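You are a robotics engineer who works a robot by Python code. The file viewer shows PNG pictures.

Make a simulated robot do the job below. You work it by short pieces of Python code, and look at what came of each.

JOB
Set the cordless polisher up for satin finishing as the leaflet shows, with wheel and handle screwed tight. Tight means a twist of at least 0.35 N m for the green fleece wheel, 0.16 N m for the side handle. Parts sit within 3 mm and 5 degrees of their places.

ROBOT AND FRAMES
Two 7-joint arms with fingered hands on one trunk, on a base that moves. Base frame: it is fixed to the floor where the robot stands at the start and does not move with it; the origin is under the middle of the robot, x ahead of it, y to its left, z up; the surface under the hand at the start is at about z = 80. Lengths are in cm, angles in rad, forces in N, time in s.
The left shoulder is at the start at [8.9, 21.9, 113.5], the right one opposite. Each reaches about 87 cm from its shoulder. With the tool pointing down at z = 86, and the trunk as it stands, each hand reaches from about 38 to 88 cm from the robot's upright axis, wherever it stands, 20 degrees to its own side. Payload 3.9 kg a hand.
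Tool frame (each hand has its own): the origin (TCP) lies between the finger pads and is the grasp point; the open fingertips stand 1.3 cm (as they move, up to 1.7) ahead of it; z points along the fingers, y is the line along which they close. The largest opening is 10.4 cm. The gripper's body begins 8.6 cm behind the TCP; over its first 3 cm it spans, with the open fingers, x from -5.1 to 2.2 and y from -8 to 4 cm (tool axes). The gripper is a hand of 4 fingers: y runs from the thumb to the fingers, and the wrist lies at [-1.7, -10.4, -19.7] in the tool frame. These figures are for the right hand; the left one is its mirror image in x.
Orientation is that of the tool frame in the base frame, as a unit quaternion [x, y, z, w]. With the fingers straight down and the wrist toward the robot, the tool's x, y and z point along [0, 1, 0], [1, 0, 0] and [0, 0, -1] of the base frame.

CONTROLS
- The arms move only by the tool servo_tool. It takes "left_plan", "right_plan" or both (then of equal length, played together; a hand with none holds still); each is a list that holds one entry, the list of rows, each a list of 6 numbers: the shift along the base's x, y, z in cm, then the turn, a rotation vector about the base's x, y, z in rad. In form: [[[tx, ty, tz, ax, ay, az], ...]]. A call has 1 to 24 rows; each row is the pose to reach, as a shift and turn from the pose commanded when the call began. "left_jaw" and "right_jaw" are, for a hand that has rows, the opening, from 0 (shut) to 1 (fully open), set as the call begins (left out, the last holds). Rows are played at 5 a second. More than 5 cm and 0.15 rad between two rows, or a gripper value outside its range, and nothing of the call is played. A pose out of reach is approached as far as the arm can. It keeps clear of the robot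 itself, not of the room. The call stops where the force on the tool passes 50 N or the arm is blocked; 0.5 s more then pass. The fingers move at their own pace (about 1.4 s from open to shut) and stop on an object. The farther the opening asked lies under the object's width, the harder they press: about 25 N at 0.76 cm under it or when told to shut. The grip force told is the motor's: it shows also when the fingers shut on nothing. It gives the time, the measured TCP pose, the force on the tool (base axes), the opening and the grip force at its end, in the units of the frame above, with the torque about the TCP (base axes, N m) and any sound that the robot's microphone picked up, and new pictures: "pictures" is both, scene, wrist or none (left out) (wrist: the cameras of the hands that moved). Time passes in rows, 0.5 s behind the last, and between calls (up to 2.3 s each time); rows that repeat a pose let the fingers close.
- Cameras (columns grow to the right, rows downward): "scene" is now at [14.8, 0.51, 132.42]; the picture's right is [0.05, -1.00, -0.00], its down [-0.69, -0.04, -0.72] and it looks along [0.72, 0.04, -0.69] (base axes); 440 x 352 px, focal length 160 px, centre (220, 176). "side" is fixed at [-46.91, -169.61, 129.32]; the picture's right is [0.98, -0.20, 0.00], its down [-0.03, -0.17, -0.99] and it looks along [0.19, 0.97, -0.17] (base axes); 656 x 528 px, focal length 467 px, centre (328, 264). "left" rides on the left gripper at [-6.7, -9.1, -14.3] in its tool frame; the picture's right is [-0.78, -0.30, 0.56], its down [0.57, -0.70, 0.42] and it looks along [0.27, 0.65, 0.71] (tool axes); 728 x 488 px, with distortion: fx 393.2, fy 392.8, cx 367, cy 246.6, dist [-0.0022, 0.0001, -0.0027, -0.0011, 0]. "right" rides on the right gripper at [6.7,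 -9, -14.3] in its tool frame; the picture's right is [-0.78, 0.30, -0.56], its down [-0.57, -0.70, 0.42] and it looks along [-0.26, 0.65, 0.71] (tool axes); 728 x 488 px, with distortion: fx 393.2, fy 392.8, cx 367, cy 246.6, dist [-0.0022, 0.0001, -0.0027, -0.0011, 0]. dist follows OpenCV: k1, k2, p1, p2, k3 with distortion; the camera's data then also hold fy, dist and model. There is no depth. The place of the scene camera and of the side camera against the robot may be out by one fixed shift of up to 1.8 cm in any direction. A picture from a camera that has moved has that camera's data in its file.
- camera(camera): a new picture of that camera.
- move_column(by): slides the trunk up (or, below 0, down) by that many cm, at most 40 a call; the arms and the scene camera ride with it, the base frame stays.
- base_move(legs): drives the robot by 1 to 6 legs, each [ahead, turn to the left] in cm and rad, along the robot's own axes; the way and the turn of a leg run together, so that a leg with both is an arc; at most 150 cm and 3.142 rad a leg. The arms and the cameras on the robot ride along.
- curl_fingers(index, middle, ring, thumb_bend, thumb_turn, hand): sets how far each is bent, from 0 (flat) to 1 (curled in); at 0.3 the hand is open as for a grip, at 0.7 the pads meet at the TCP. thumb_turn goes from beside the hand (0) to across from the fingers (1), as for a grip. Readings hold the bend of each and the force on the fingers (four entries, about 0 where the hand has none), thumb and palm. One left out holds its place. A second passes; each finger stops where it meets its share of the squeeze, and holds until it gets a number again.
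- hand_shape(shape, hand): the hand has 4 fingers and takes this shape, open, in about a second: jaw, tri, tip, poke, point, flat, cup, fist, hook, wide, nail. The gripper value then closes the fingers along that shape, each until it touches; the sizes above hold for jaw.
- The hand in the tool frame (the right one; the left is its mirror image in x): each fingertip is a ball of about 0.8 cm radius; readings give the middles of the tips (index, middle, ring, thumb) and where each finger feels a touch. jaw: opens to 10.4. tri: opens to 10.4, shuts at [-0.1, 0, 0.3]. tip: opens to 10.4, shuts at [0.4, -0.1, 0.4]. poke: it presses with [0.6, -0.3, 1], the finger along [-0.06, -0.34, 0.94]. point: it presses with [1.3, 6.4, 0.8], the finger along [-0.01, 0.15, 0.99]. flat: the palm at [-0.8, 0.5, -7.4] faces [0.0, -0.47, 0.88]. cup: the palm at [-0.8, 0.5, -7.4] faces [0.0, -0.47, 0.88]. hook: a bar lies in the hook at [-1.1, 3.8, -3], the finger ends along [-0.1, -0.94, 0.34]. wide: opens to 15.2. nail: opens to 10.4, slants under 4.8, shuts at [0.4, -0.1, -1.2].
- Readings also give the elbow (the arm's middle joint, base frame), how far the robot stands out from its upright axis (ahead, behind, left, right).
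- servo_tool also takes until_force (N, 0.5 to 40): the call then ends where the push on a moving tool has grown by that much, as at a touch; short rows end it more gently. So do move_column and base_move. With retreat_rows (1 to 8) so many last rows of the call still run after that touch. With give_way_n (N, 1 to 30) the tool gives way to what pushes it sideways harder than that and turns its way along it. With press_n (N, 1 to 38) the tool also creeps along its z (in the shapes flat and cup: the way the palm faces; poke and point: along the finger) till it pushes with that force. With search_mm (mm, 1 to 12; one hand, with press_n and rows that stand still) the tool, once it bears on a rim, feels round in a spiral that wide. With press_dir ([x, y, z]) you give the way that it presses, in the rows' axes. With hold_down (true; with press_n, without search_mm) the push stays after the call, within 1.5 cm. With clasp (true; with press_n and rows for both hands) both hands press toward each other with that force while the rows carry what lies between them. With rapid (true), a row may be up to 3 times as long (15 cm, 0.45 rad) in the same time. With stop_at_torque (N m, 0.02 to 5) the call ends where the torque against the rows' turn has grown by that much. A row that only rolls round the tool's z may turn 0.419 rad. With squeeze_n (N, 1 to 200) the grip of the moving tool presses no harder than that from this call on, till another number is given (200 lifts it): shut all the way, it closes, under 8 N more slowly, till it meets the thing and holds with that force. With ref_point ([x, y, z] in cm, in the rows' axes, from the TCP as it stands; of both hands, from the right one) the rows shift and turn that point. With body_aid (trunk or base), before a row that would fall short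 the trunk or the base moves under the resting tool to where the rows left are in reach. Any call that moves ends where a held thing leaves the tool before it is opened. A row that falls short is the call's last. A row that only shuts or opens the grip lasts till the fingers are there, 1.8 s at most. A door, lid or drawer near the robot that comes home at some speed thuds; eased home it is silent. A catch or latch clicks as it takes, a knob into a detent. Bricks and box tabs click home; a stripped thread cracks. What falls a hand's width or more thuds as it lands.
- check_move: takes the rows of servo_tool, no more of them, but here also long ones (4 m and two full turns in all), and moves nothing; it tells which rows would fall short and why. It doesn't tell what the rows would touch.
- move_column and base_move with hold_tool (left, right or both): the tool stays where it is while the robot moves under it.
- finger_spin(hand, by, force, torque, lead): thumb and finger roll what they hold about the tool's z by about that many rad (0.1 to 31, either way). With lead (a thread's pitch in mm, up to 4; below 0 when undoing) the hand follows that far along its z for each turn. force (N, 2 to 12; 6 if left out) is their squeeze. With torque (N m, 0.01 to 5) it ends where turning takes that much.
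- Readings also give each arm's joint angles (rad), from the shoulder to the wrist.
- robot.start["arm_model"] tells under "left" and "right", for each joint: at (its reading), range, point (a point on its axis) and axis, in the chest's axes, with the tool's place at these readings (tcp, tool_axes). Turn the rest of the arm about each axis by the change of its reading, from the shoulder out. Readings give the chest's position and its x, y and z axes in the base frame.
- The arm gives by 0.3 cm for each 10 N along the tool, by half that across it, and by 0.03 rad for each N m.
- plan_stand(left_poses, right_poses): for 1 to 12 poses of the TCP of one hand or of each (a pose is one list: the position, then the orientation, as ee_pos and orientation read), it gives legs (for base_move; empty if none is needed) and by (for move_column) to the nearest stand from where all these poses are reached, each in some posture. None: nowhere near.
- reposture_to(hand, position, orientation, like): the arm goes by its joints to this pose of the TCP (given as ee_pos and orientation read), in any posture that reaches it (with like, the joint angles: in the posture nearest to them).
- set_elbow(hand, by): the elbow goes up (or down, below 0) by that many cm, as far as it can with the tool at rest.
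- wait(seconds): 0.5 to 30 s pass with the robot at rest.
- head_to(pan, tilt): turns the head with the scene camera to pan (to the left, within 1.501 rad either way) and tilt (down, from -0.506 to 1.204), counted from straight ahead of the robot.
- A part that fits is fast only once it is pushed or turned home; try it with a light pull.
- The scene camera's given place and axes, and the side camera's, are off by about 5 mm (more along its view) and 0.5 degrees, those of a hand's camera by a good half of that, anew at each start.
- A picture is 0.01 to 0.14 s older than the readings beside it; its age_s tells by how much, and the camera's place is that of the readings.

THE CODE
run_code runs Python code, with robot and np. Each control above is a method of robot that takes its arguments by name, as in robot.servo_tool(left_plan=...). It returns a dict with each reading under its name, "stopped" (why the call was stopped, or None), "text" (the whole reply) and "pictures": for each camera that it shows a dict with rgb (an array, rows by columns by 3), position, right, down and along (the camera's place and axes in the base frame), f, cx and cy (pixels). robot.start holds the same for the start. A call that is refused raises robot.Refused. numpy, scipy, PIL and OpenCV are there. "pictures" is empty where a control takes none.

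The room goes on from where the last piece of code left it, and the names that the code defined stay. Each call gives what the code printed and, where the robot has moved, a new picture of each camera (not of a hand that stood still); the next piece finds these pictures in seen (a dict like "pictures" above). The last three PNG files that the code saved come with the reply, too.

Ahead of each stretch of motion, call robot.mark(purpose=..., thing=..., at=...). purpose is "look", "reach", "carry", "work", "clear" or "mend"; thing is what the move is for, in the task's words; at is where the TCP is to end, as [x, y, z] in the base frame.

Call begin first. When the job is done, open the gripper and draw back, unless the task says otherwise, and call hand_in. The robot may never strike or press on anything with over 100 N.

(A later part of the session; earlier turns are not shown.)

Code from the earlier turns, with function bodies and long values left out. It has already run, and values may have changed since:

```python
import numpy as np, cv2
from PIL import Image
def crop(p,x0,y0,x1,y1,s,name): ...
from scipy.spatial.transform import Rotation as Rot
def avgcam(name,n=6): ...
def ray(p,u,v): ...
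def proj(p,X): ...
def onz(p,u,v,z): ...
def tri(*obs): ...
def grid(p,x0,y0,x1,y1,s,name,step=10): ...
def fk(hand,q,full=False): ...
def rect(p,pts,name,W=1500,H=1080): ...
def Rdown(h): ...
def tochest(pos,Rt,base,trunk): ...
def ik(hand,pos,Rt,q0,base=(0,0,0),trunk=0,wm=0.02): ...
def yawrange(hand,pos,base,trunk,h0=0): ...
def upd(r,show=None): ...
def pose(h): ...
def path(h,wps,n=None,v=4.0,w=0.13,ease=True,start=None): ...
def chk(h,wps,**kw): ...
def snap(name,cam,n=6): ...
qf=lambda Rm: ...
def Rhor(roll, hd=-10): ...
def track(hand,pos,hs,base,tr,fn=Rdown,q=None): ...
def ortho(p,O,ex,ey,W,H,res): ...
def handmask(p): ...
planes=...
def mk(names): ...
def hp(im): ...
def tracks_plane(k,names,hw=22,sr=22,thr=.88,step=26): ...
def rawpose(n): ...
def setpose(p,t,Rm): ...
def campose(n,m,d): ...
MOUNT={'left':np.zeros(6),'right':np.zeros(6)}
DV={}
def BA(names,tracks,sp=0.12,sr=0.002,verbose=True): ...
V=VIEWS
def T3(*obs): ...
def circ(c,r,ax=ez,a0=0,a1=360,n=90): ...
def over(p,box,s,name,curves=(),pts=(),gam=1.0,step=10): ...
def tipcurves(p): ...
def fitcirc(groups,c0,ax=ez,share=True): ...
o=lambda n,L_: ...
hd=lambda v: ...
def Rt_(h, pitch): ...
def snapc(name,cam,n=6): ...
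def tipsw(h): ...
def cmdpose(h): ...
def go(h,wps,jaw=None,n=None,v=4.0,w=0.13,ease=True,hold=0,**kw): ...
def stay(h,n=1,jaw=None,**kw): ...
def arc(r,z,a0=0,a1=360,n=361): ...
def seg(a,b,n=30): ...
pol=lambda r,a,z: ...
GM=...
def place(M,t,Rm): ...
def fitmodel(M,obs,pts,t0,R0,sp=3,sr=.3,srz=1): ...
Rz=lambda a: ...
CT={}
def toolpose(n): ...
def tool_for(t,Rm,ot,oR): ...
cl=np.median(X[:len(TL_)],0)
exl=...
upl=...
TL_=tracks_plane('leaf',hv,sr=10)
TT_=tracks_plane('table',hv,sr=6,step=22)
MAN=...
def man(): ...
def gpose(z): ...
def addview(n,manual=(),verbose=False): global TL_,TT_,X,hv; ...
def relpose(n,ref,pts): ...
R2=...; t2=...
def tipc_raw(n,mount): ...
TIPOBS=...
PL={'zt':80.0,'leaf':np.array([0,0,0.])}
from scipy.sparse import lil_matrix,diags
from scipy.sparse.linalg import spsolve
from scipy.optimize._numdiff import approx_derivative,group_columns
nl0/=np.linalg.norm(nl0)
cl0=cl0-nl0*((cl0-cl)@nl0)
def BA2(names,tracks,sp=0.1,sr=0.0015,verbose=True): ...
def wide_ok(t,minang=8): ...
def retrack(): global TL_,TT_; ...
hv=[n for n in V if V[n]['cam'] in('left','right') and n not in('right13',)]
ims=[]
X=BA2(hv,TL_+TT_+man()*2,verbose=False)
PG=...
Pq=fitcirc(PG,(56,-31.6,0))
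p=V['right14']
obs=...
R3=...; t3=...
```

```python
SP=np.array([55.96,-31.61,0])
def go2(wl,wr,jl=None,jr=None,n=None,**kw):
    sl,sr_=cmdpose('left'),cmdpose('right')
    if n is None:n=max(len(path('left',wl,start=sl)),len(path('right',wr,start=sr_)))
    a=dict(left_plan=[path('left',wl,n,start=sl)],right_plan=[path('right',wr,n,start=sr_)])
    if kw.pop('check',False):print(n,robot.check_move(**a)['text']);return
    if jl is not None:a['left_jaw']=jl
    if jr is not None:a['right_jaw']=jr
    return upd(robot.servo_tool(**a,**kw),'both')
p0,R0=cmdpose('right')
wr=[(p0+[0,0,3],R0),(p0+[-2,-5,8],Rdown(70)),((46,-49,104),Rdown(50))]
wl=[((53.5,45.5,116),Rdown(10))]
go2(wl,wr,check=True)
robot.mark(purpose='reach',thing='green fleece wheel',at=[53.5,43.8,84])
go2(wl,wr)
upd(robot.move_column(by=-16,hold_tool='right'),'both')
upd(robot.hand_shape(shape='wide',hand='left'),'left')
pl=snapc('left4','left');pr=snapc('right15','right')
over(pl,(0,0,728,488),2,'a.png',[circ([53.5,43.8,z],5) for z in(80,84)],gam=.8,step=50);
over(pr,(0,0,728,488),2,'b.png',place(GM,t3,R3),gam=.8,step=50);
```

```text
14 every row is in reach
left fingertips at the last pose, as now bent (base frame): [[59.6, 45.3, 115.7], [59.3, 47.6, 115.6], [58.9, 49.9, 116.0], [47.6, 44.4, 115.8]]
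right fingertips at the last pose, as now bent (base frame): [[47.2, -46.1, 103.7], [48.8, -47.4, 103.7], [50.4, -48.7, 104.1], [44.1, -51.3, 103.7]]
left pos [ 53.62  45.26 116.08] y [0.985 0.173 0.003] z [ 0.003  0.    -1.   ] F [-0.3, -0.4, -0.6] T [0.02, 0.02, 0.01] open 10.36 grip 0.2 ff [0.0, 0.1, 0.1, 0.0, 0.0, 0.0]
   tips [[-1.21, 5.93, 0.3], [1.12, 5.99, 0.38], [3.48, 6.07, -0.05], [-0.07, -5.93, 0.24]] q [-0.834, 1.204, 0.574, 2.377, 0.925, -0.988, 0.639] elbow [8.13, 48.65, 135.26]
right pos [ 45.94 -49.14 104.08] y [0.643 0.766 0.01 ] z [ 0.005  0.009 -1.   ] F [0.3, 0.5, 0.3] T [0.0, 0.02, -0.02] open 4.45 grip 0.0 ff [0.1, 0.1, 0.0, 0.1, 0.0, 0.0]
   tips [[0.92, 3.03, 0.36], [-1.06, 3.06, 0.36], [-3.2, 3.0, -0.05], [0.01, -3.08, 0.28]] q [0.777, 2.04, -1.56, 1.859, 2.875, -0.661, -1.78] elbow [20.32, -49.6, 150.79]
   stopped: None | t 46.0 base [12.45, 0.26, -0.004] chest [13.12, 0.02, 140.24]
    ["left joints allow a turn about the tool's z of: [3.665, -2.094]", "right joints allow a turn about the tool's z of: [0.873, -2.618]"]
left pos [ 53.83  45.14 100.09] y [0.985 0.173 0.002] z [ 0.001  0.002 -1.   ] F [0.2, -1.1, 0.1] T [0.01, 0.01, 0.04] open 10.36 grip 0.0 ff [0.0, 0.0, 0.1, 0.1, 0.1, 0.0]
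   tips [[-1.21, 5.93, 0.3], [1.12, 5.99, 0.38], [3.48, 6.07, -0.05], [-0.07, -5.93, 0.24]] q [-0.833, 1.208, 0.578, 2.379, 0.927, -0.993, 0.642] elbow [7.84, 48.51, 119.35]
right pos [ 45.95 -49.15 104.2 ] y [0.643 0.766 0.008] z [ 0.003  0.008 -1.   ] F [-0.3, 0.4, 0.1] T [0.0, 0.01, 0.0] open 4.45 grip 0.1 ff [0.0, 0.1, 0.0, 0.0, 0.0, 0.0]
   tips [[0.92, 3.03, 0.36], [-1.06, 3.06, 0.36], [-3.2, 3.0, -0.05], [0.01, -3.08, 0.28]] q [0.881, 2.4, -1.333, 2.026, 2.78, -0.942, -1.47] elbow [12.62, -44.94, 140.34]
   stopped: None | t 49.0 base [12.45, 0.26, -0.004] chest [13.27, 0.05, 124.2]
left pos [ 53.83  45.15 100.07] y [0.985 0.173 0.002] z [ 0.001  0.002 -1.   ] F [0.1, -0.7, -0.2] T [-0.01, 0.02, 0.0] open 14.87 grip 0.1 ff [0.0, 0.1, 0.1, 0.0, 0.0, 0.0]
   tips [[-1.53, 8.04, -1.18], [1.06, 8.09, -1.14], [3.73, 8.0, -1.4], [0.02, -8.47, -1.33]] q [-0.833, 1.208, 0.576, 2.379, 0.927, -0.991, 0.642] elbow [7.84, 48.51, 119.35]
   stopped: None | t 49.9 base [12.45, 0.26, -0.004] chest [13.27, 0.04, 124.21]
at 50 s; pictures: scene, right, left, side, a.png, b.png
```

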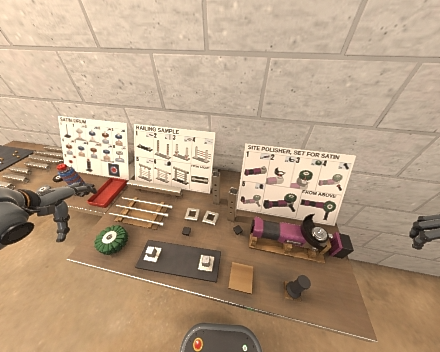

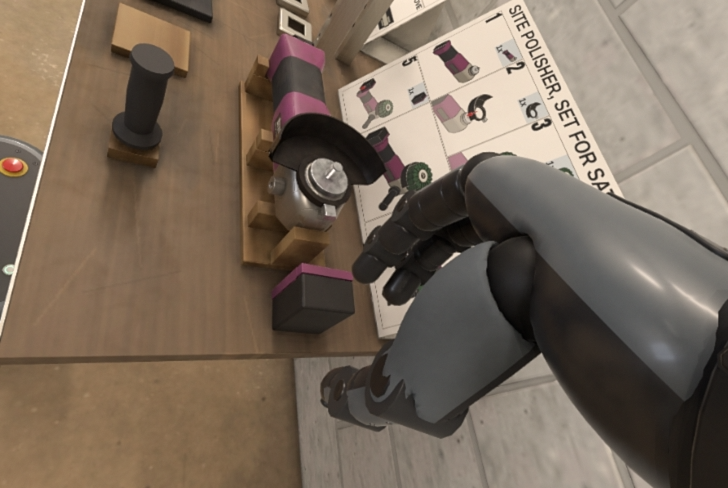

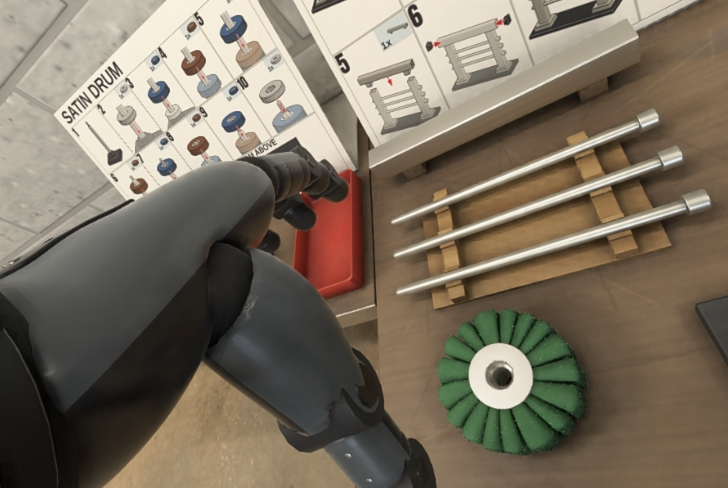

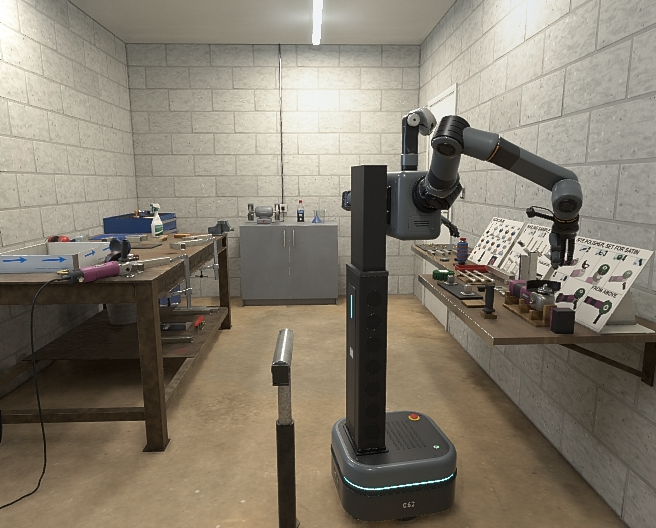

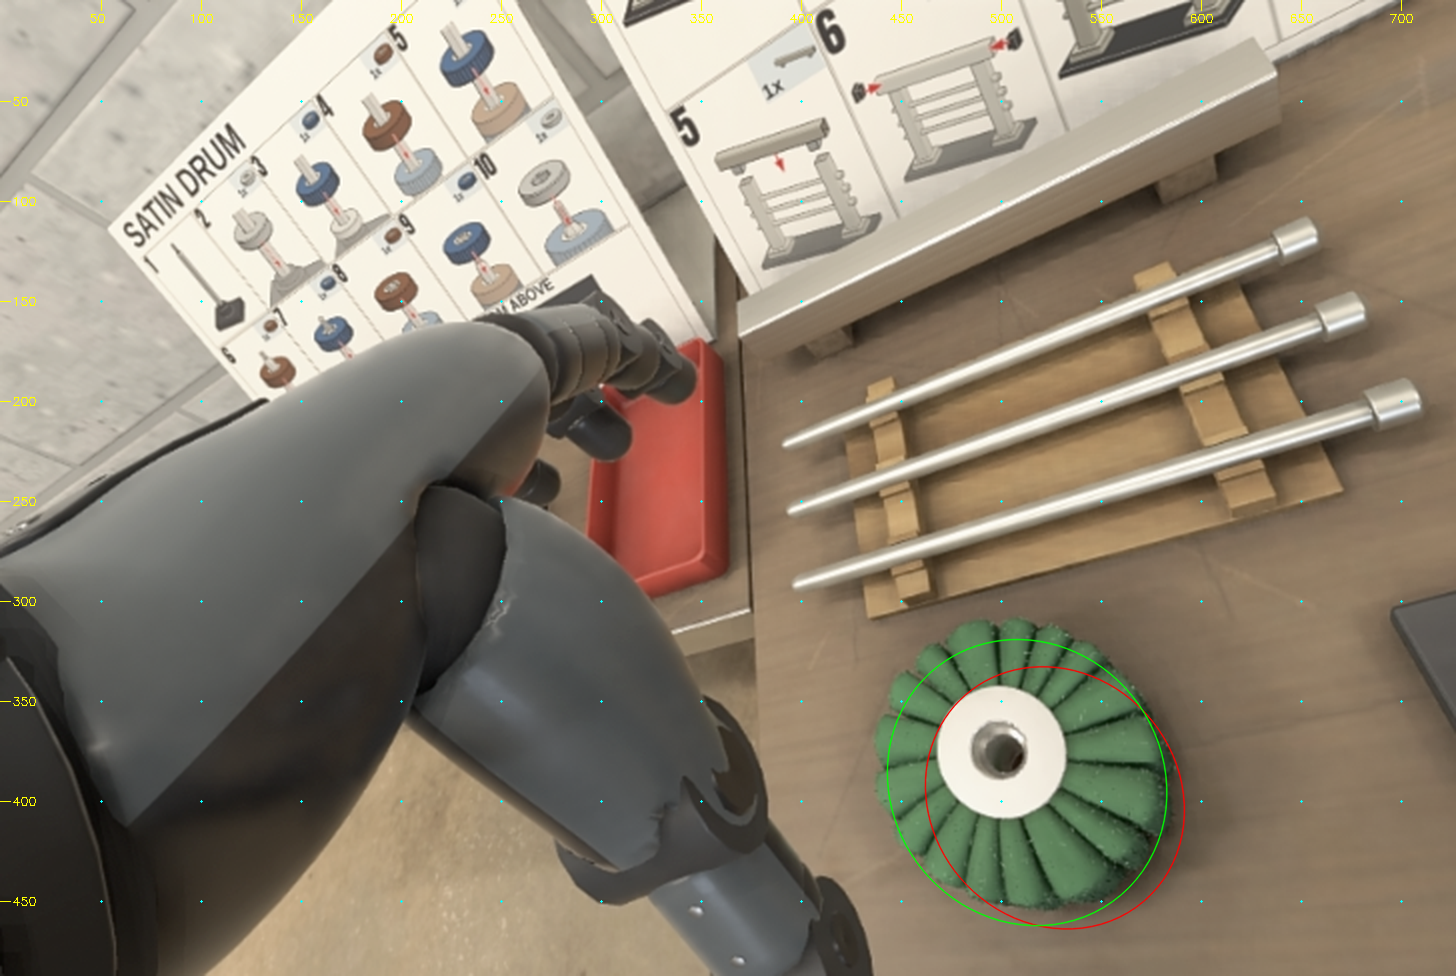

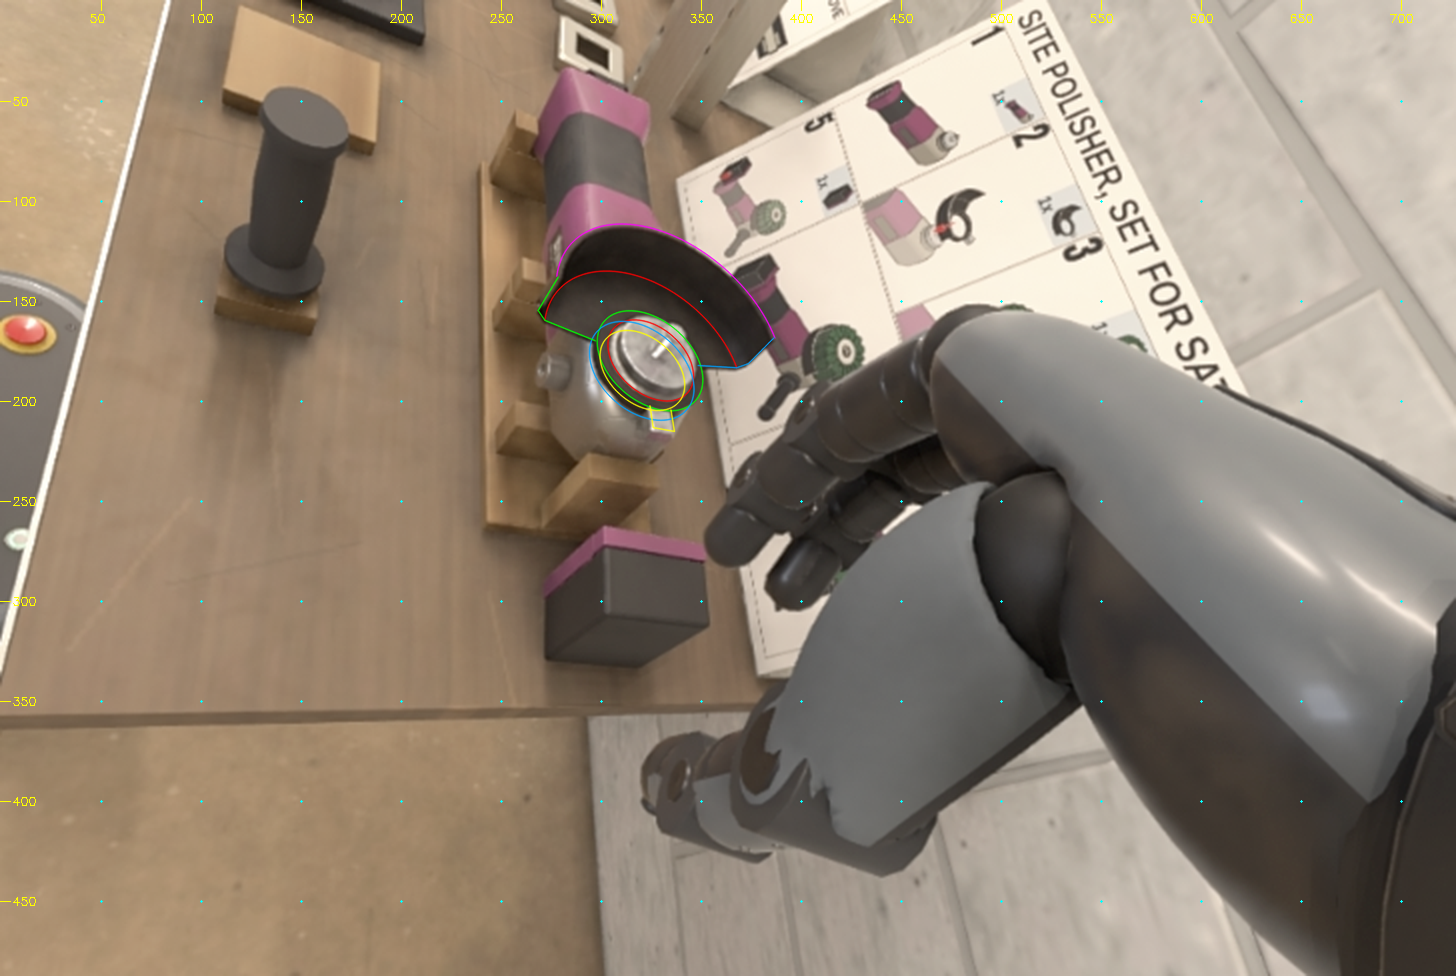

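```python
wc=onz(V['left4'],500,375.5,84.1);print(wc)
r=go('left',[((wc[0],wc[1],89),Rdown(10))],jaw=0.82)
pl=snapc('left5','left')
over(V['left4'],(425,295,600,470),7,'a.png',[],gam=.8,step=10);
over(pl,(300,200,580,460),5,'b.png',[],gam=.8,step=10);
```

```text
[54.2692432  43.96915338 84.1       ]
left pos [54.26 43.62 88.78] y [0.985 0.173 0.002] z [ 0.001  0.002 -1.   ] F [0.6, 1.1, 0.0] T [0.01, 0.02, -0.03] open 12.28 grip 0.1 ff [0.0, 0.1, 0.0, 0.0, 0.1, 0.0]
   tips [[-1.28, 6.96, -0.31], [1.14, 6.94, -0.26], [3.58, 7.03, -0.67], [0.07, -6.95, -0.4]] q [-0.677, 1.173, 0.119, 2.234, 0.564, -0.808, 0.78] elbow [9.82, 48.37, 115.79]
   stopped: None | t 51.4 base [12.45, 0.26, -0.004] chest [13.19, -0.08, 124.03]
    ["left joints allow a turn about the tool's z of: [0.524, -1.396]"]
at 51 s; pictures: scene, left, side, a.png, b.png
```

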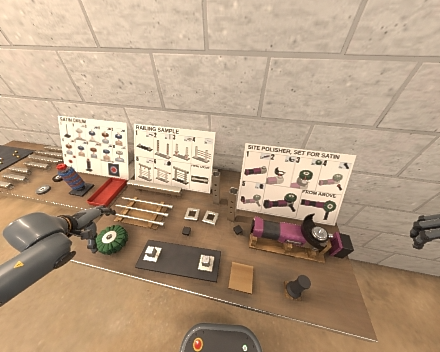

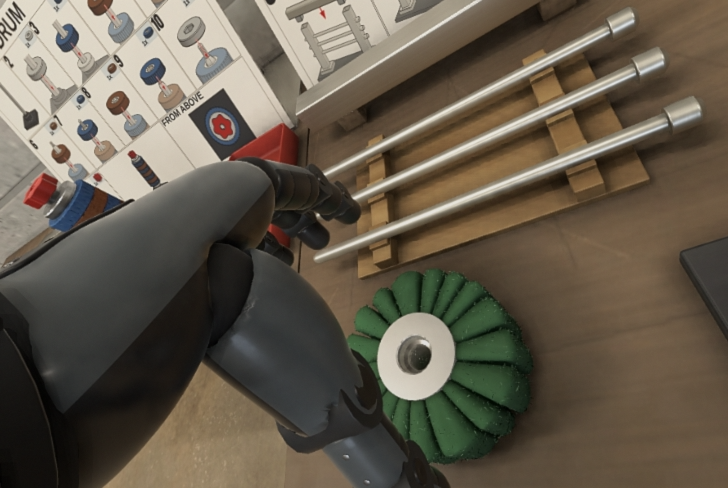

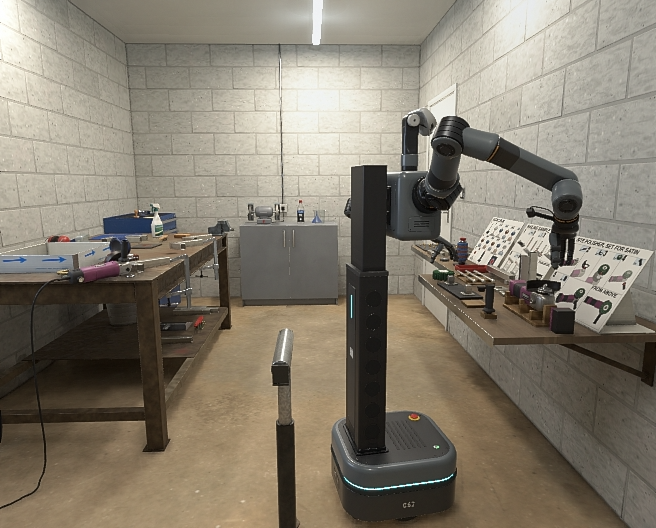

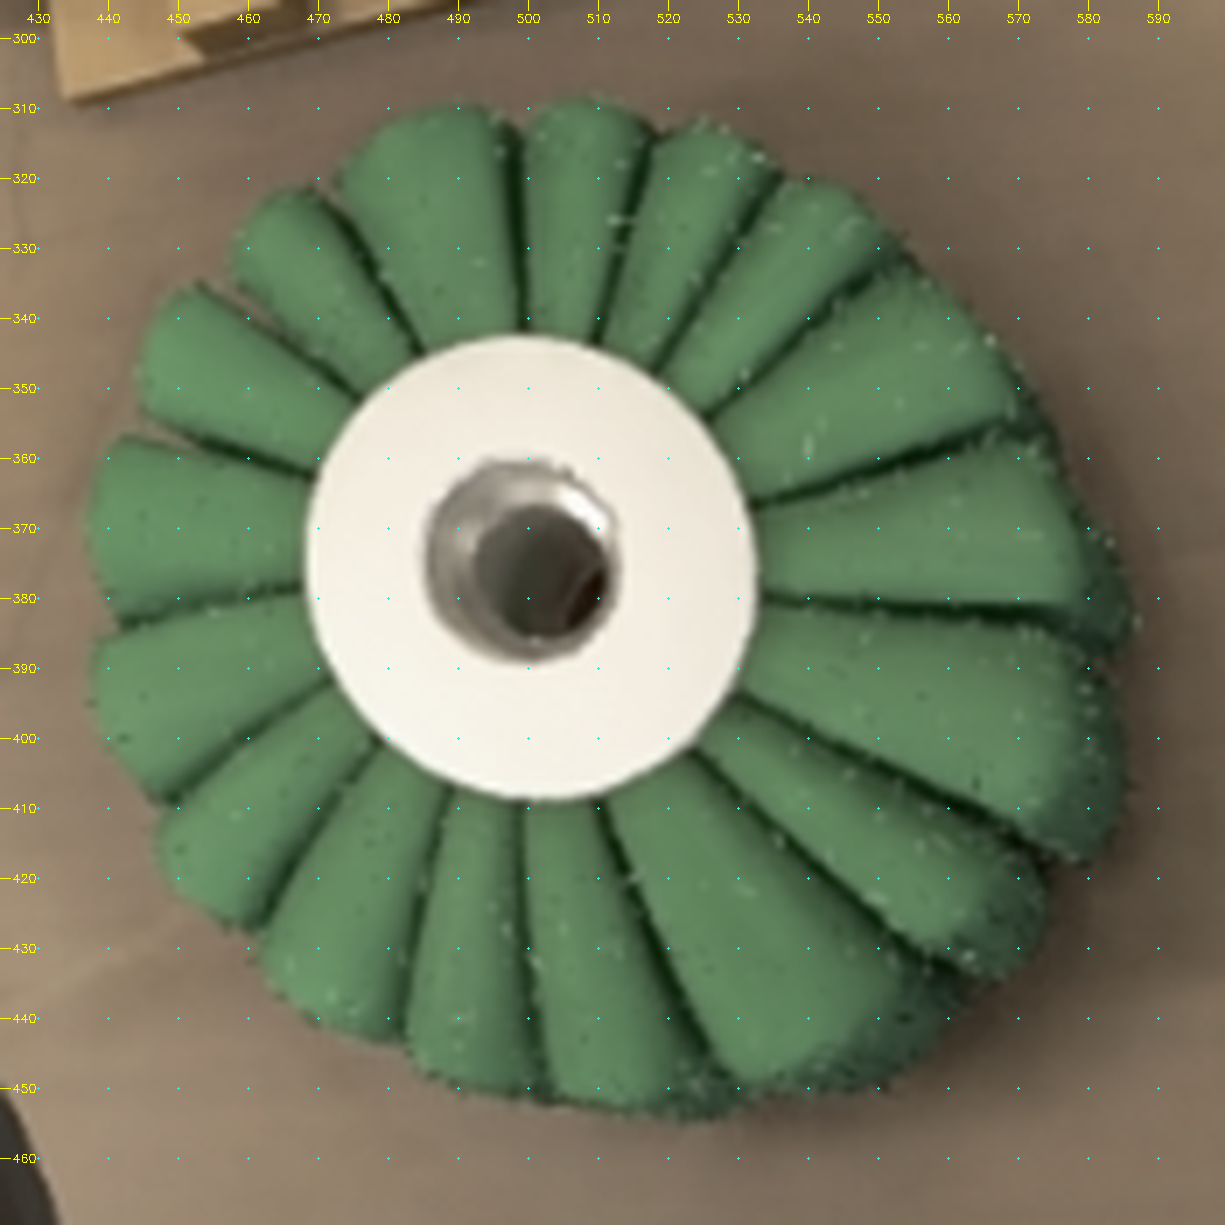

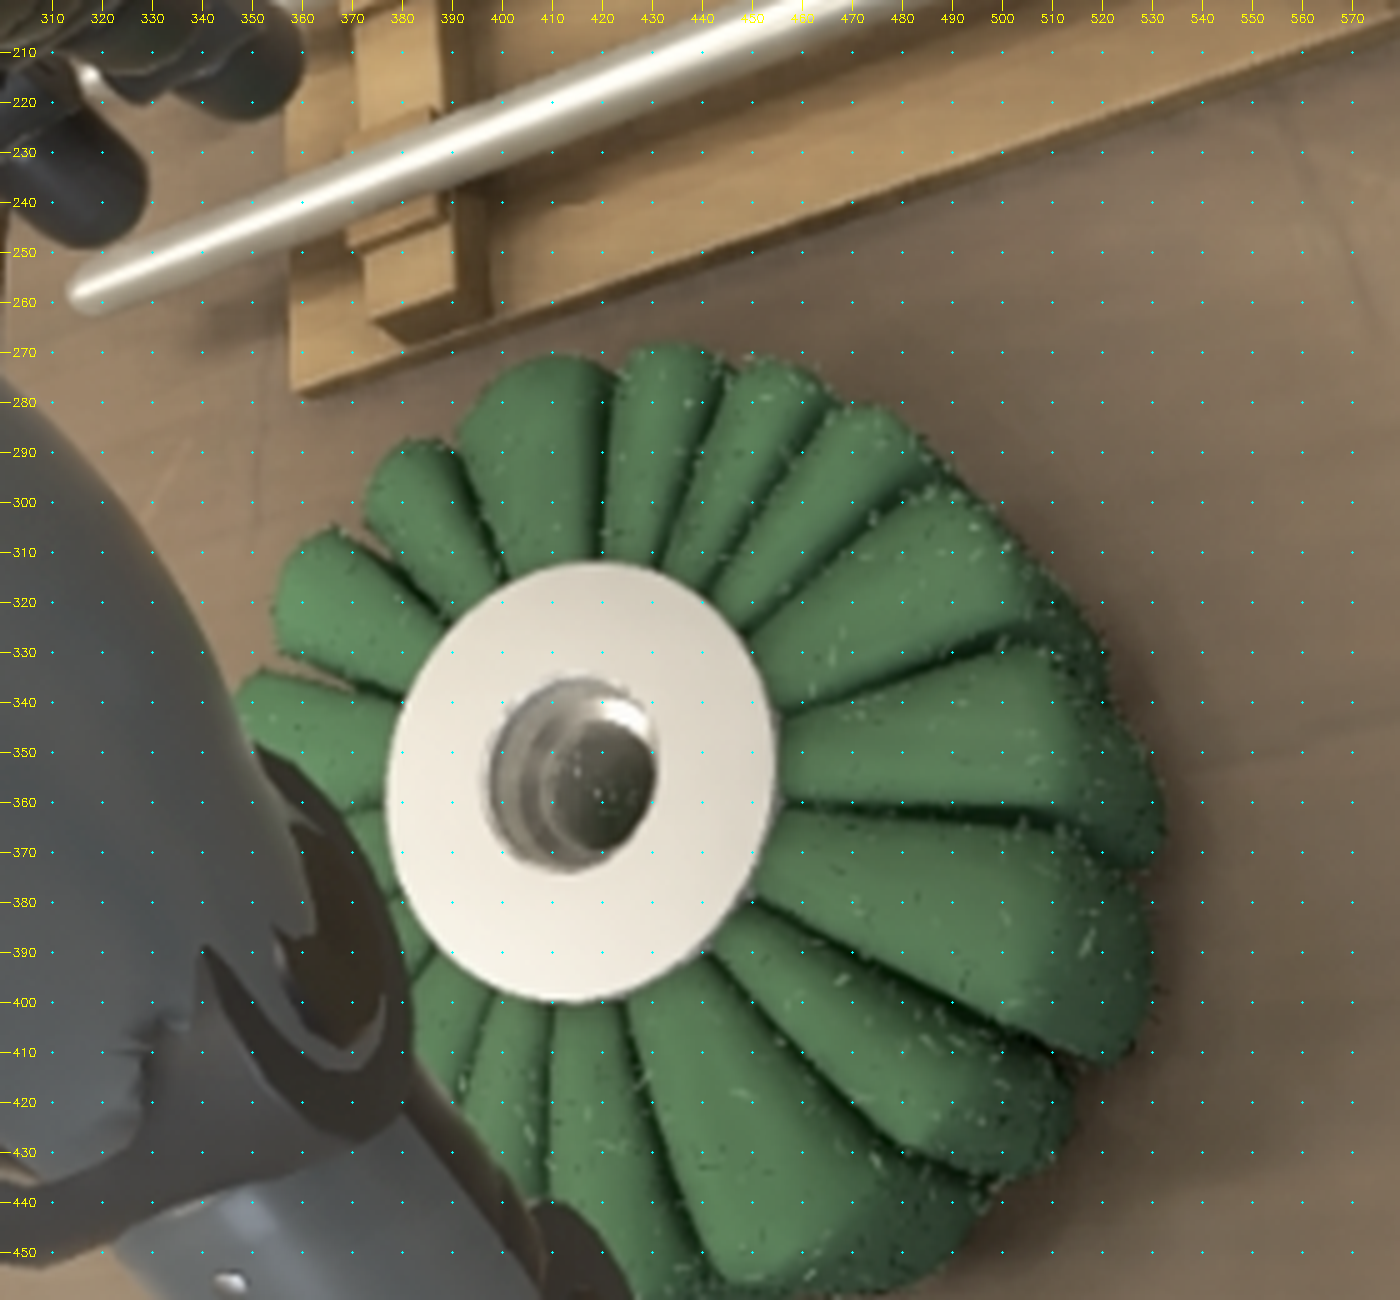

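```python
def edgefit_white(p,c,r0):
    g=cv2.GaussianBlur(p['rgb'][...,0].astype(np.float32),(0,0),.6);out=[]
    for a in np.radians(np.arange(0,360,15)):
        d=np.array([np.cos(a),np.sin(a)]);s=np.arange(r0*.7,r0*1.3,.1);P_=np.array(c)+s[:,None]*d
        val=cv2.remap(g,P_[:,0].astype(np.float32)[None],P_[:,1].astype(np.float32)[None],cv2.INTER_CUBIC)[0]
        k=np.argmin(np.gradient(cv2.GaussianBlur(val[None],(0,0),4)[0]));out.append(tuple(P_[k]))
    return out
h4=edgefit_white(V['left4'],(500,375.5),33);h5=edgefit_white(V['left5'],(416,356),41)
Wq=fitcirc([('hub',2.3,84.1,o('left4',h4)+o('left5',h5))],(54.27,43.97,0))
print('rack corner',T3(('left4',434.5,309),('left5',358.5,278.5)),'other',T3(('left4',670.5,245),('left5',650,181)))
print('rod tip',T3(('left4',396.5,292),('left5',314,259)),'rod head',T3(('left4',709,198),('left5',699,111)))
print('rack rail top',T3(('left4',451,298.5),('left5',374,263.5)))
wc=Wq['hub'][0]
for n,L_ in[('left4',[(437,370),(490,309),(508,308),(448,420),(480,443)]),('left5',[(354,320),(412,271),(433,268)])]:
    print([round(float(np.linalg.norm((onz(V[n],u,v,wc[2]-.4)-wc)[:2])),2) for u,v in L_])
over(V['left5'],(300,200,580,480),4.5,'b.png',[circ(*Wq['hub']),circ(wc-[0,0,.4],5),circ([wc[0],wc[1],80.4],5)],gam=.8,step=10);
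```

```text
hub [54.37 44.11 83.88] 2.4
rms 0.57
rack corner (array([63.27, 48.76, 80.34]), [0.07, 0.07]) other (array([60.96, 28.69, 78.65]), [0.0, 0.0])
rod tip (array([65.82, 51.57, 82.13]), [0.09, 0.09]) rod head (array([62.32, 25.33, 80.87]), [0.03, 0.03])
rack rail top (array([62.92, 46.47, 81.62]), [0.09, 0.09])
[5.27, 5.45, 5.43, 5.35, 5.02]
[5.29, 5.27, 5.27]
at 51 s; pictures: b.png
```

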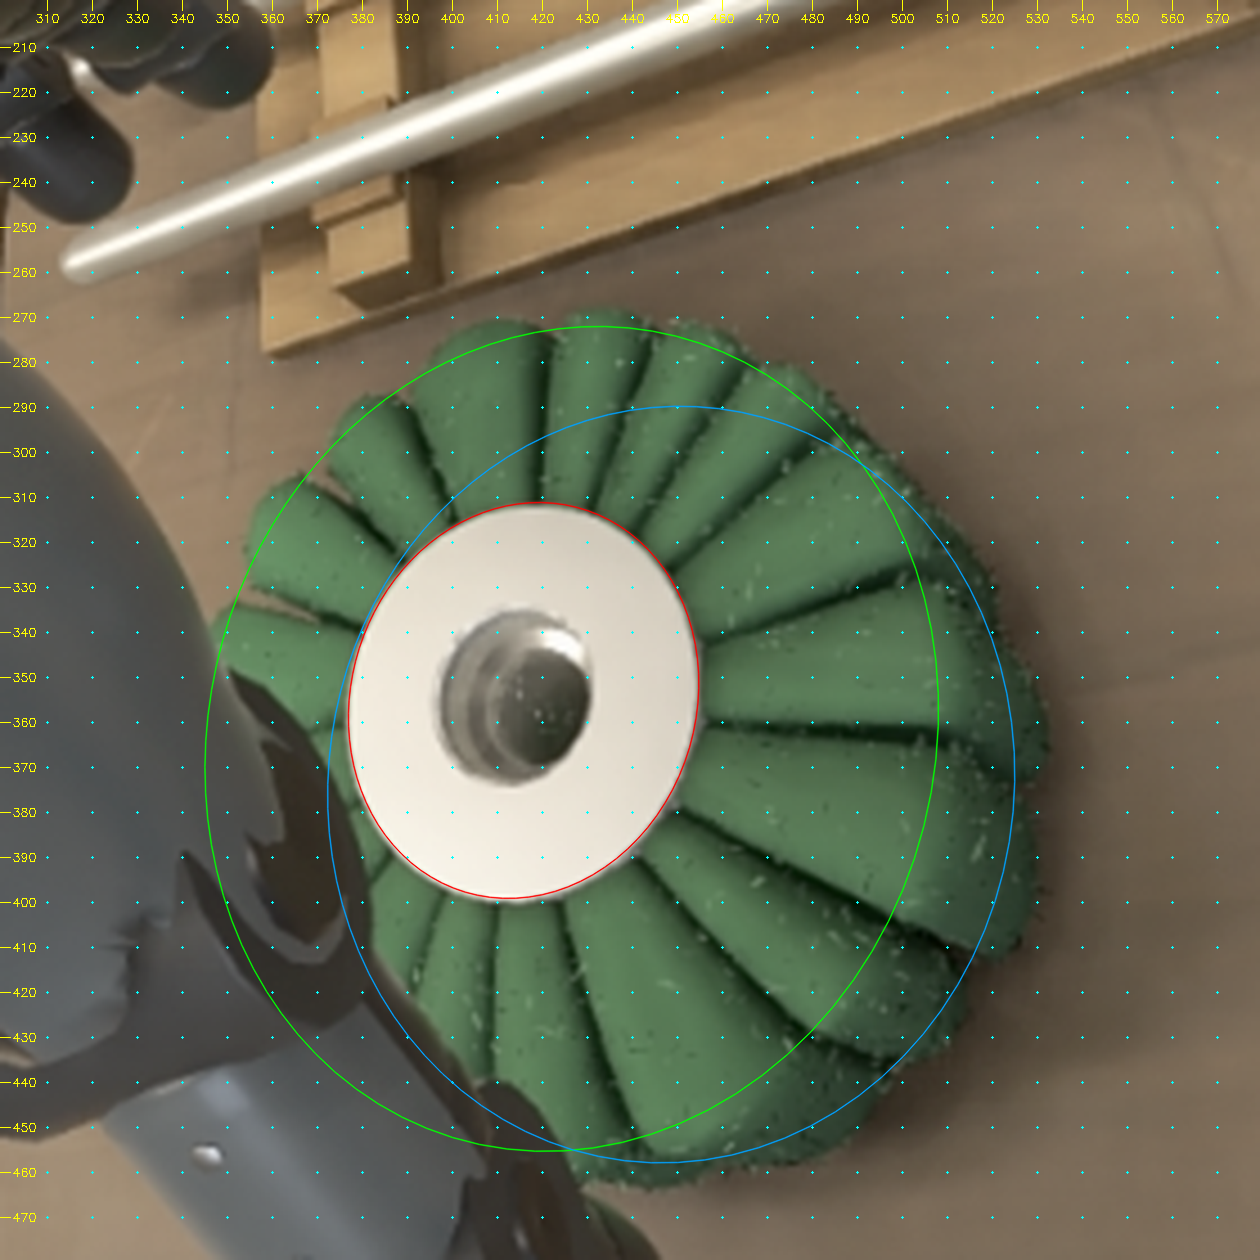

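```python
Rw_=Rdown(10);tw=np.array([54.35,44.08,82.95])-Rw_@np.array([.45,0,0])
robot.mark(purpose='reach',thing='green fleece wheel',at=[float(x) for x in tw])
r=go('left',[(tw,Rw_)],n=5)
r=stay('left',6,jaw=0.6,squeeze_n=20)
print(r.get('left_touch'))
pl=snapc('left6','left')
over(pl,(250,180,550,460),4.5,'b.png',[circ(*Wq['hub']),circ(wc-[0,0,.4],5.25),circ([wc[0],wc[1],80.4],5.25)],gam=.8,step=10);
```

```text
left pos [54.47 43.83 83.01] y [0.985 0.173 0.002] z [ 0.001  0.002 -1.   ] F [-0.5, -0.5, -0.7] T [-0.03, 0.03, 0.01] open 12.28 grip 0.1 ff [0.1, 0.0, 0.0, 0.0, 0.1, 0.1]
   tips [[-1.28, 6.96, -0.31], [1.14, 6.94, -0.26], [3.58, 7.03, -0.67], [0.07, -6.95, -0.4]] q [-0.569, 1.079, -0.063, 2.1, 0.433, -0.738, 0.773] elbow [10.52, 47.13, 112.17]
   stopped: None | t 52.7 base [12.45, 0.26, -0.004] chest [13.2, -0.07, 124.03]
    ["left joints allow a turn about the tool's z of: [0.524, -3.84]"]
left pos [54.53 43.8  83.19] y [0.985 0.173 0.003] z [ 0.003  0.003 -1.   ] F [-0.6, -1.5, 3.6] T [0.02, 0.04, -0.01] open 10.25 grip 13.0 ff [9.3, 3.6, 0.1, 0.0, 14.1, 0.1]
   tips [[-1.2, 5.8, 0.27], [1.02, 5.58, 0.35], [3.34, 5.28, 0.03], [0.05, -6.31, 0.05]] q [-0.572, 1.08, -0.058, 2.105, 0.435, -0.74, 0.773] elbow [10.52, 47.13, 112.17]
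   stopped: None | t 54.9 base [12.45, 0.26, -0.004] chest [13.19, -0.16, 123.99]
    ["left joints allow a turn about the tool's z of: [0.524, -3.84]"]
[[-1.07, 4.78, -0.81], [1.02, 5.06, 0.39], None, [-0.07, -5.4, -0.74]]
at 55 s; pictures: scene, left, side, b.png
```

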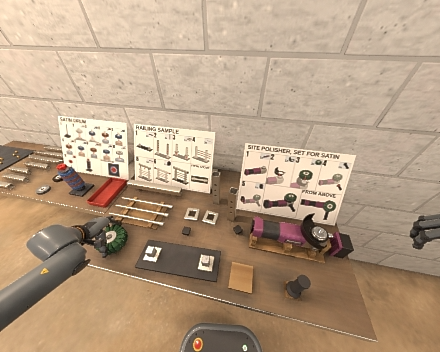

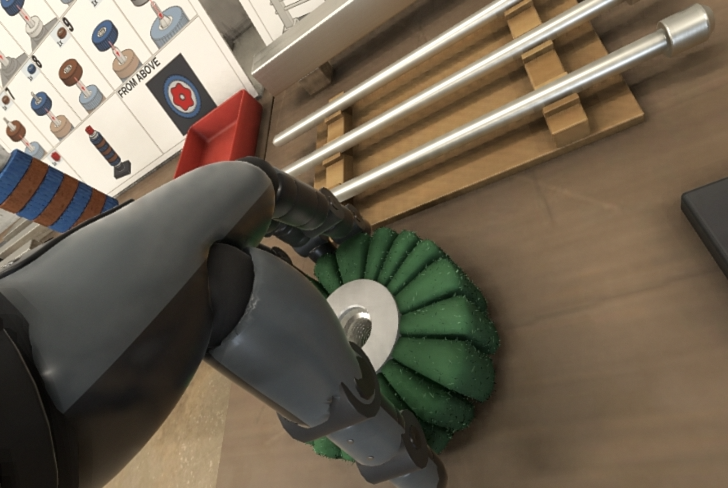

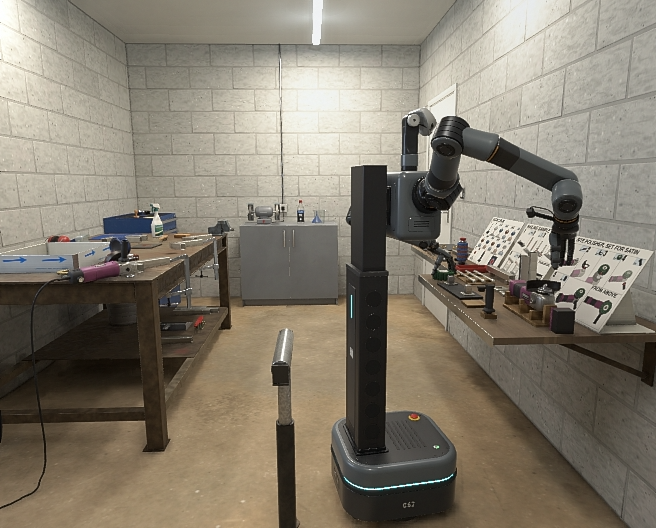

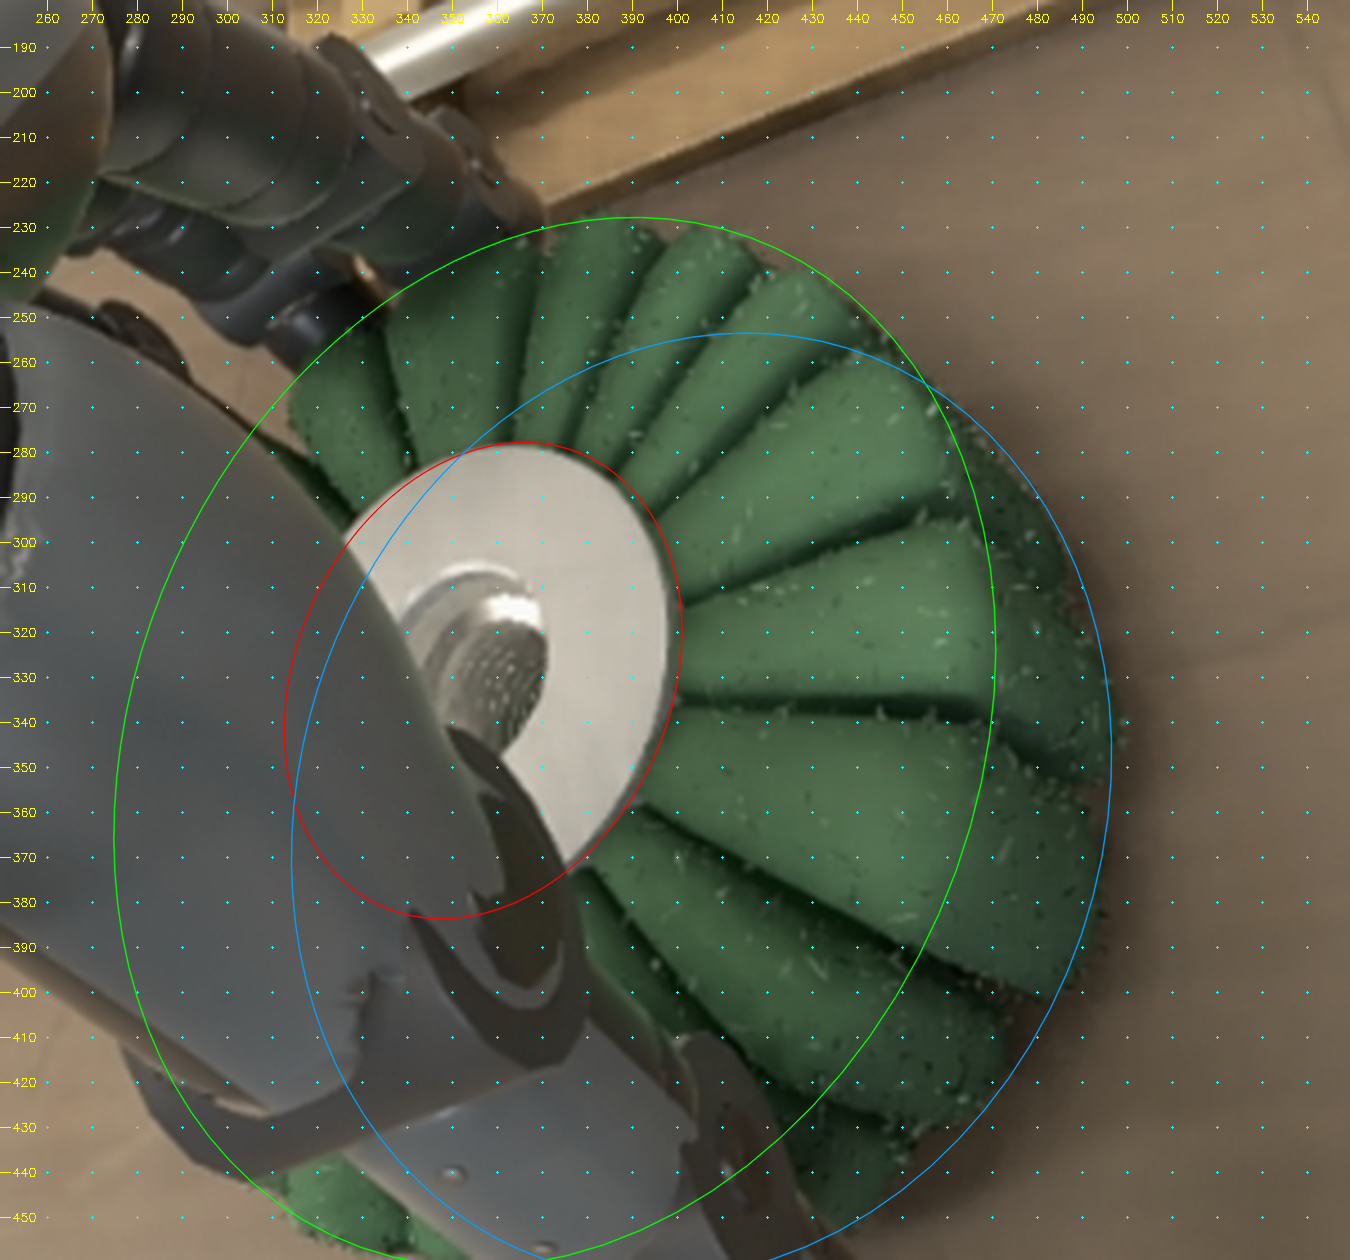

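```python
robot.mark(purpose='carry',thing='green fleece wheel',at=[56,-31.6,95])
p0,R0=cmdpose('left')
r=go('left',[(p0+[0,0,3],R0)],n=5,hold=0)
print(r.get('left_touch'))
pl=snapc('left7','left');a6,b6=toolpose('left6');a7,b7=toolpose('left7')
wt=b6.T@(wc-a6);print(wt)
c7=a7+b7@wt
over(pl,(250,180,550,460),4.5,'b.png',[circ(c7,2.4),circ(c7-[0,0,.4],5.25),circ(c7-[0,0,3.5],5.25)],gam=.8,step=10);
```

```text
left pos [54.46 43.57 85.98] y [0.985 0.173 0.002] z [ 0.001  0.002 -1.   ] F [-0.3, -0.6, -2.0] T [-0.02, -0.01, 0.04] open 9.63 grip 19.7 ff [8.9, 5.3, 0.0, 0.1, 14.2, 0.1]
   tips [[-1.2, 5.8, 0.27], [1.2, 5.66, 0.38], [3.34, 5.28, 0.03], [0.05, -6.06, 0.02]] q [-0.616, 1.124, 0.021, 2.173, 0.496, -0.782, 0.777] elbow [9.99, 47.76, 113.78]
   stopped: None | t 56.3 base [12.45, 0.26, -0.004] chest [13.17, -0.0, 124.09]
    ["left joints allow a turn about the tool's z of: [0.524, -1.571]"]
[[-1.03, 4.85, -0.94], [1.05, 5.11, 0.36], None, [0.04, -5.32, -0.84]]
[ 0.34690412 -0.06184194 -0.63356859]
at 56 s; pictures: scene, left, side, b.png
```

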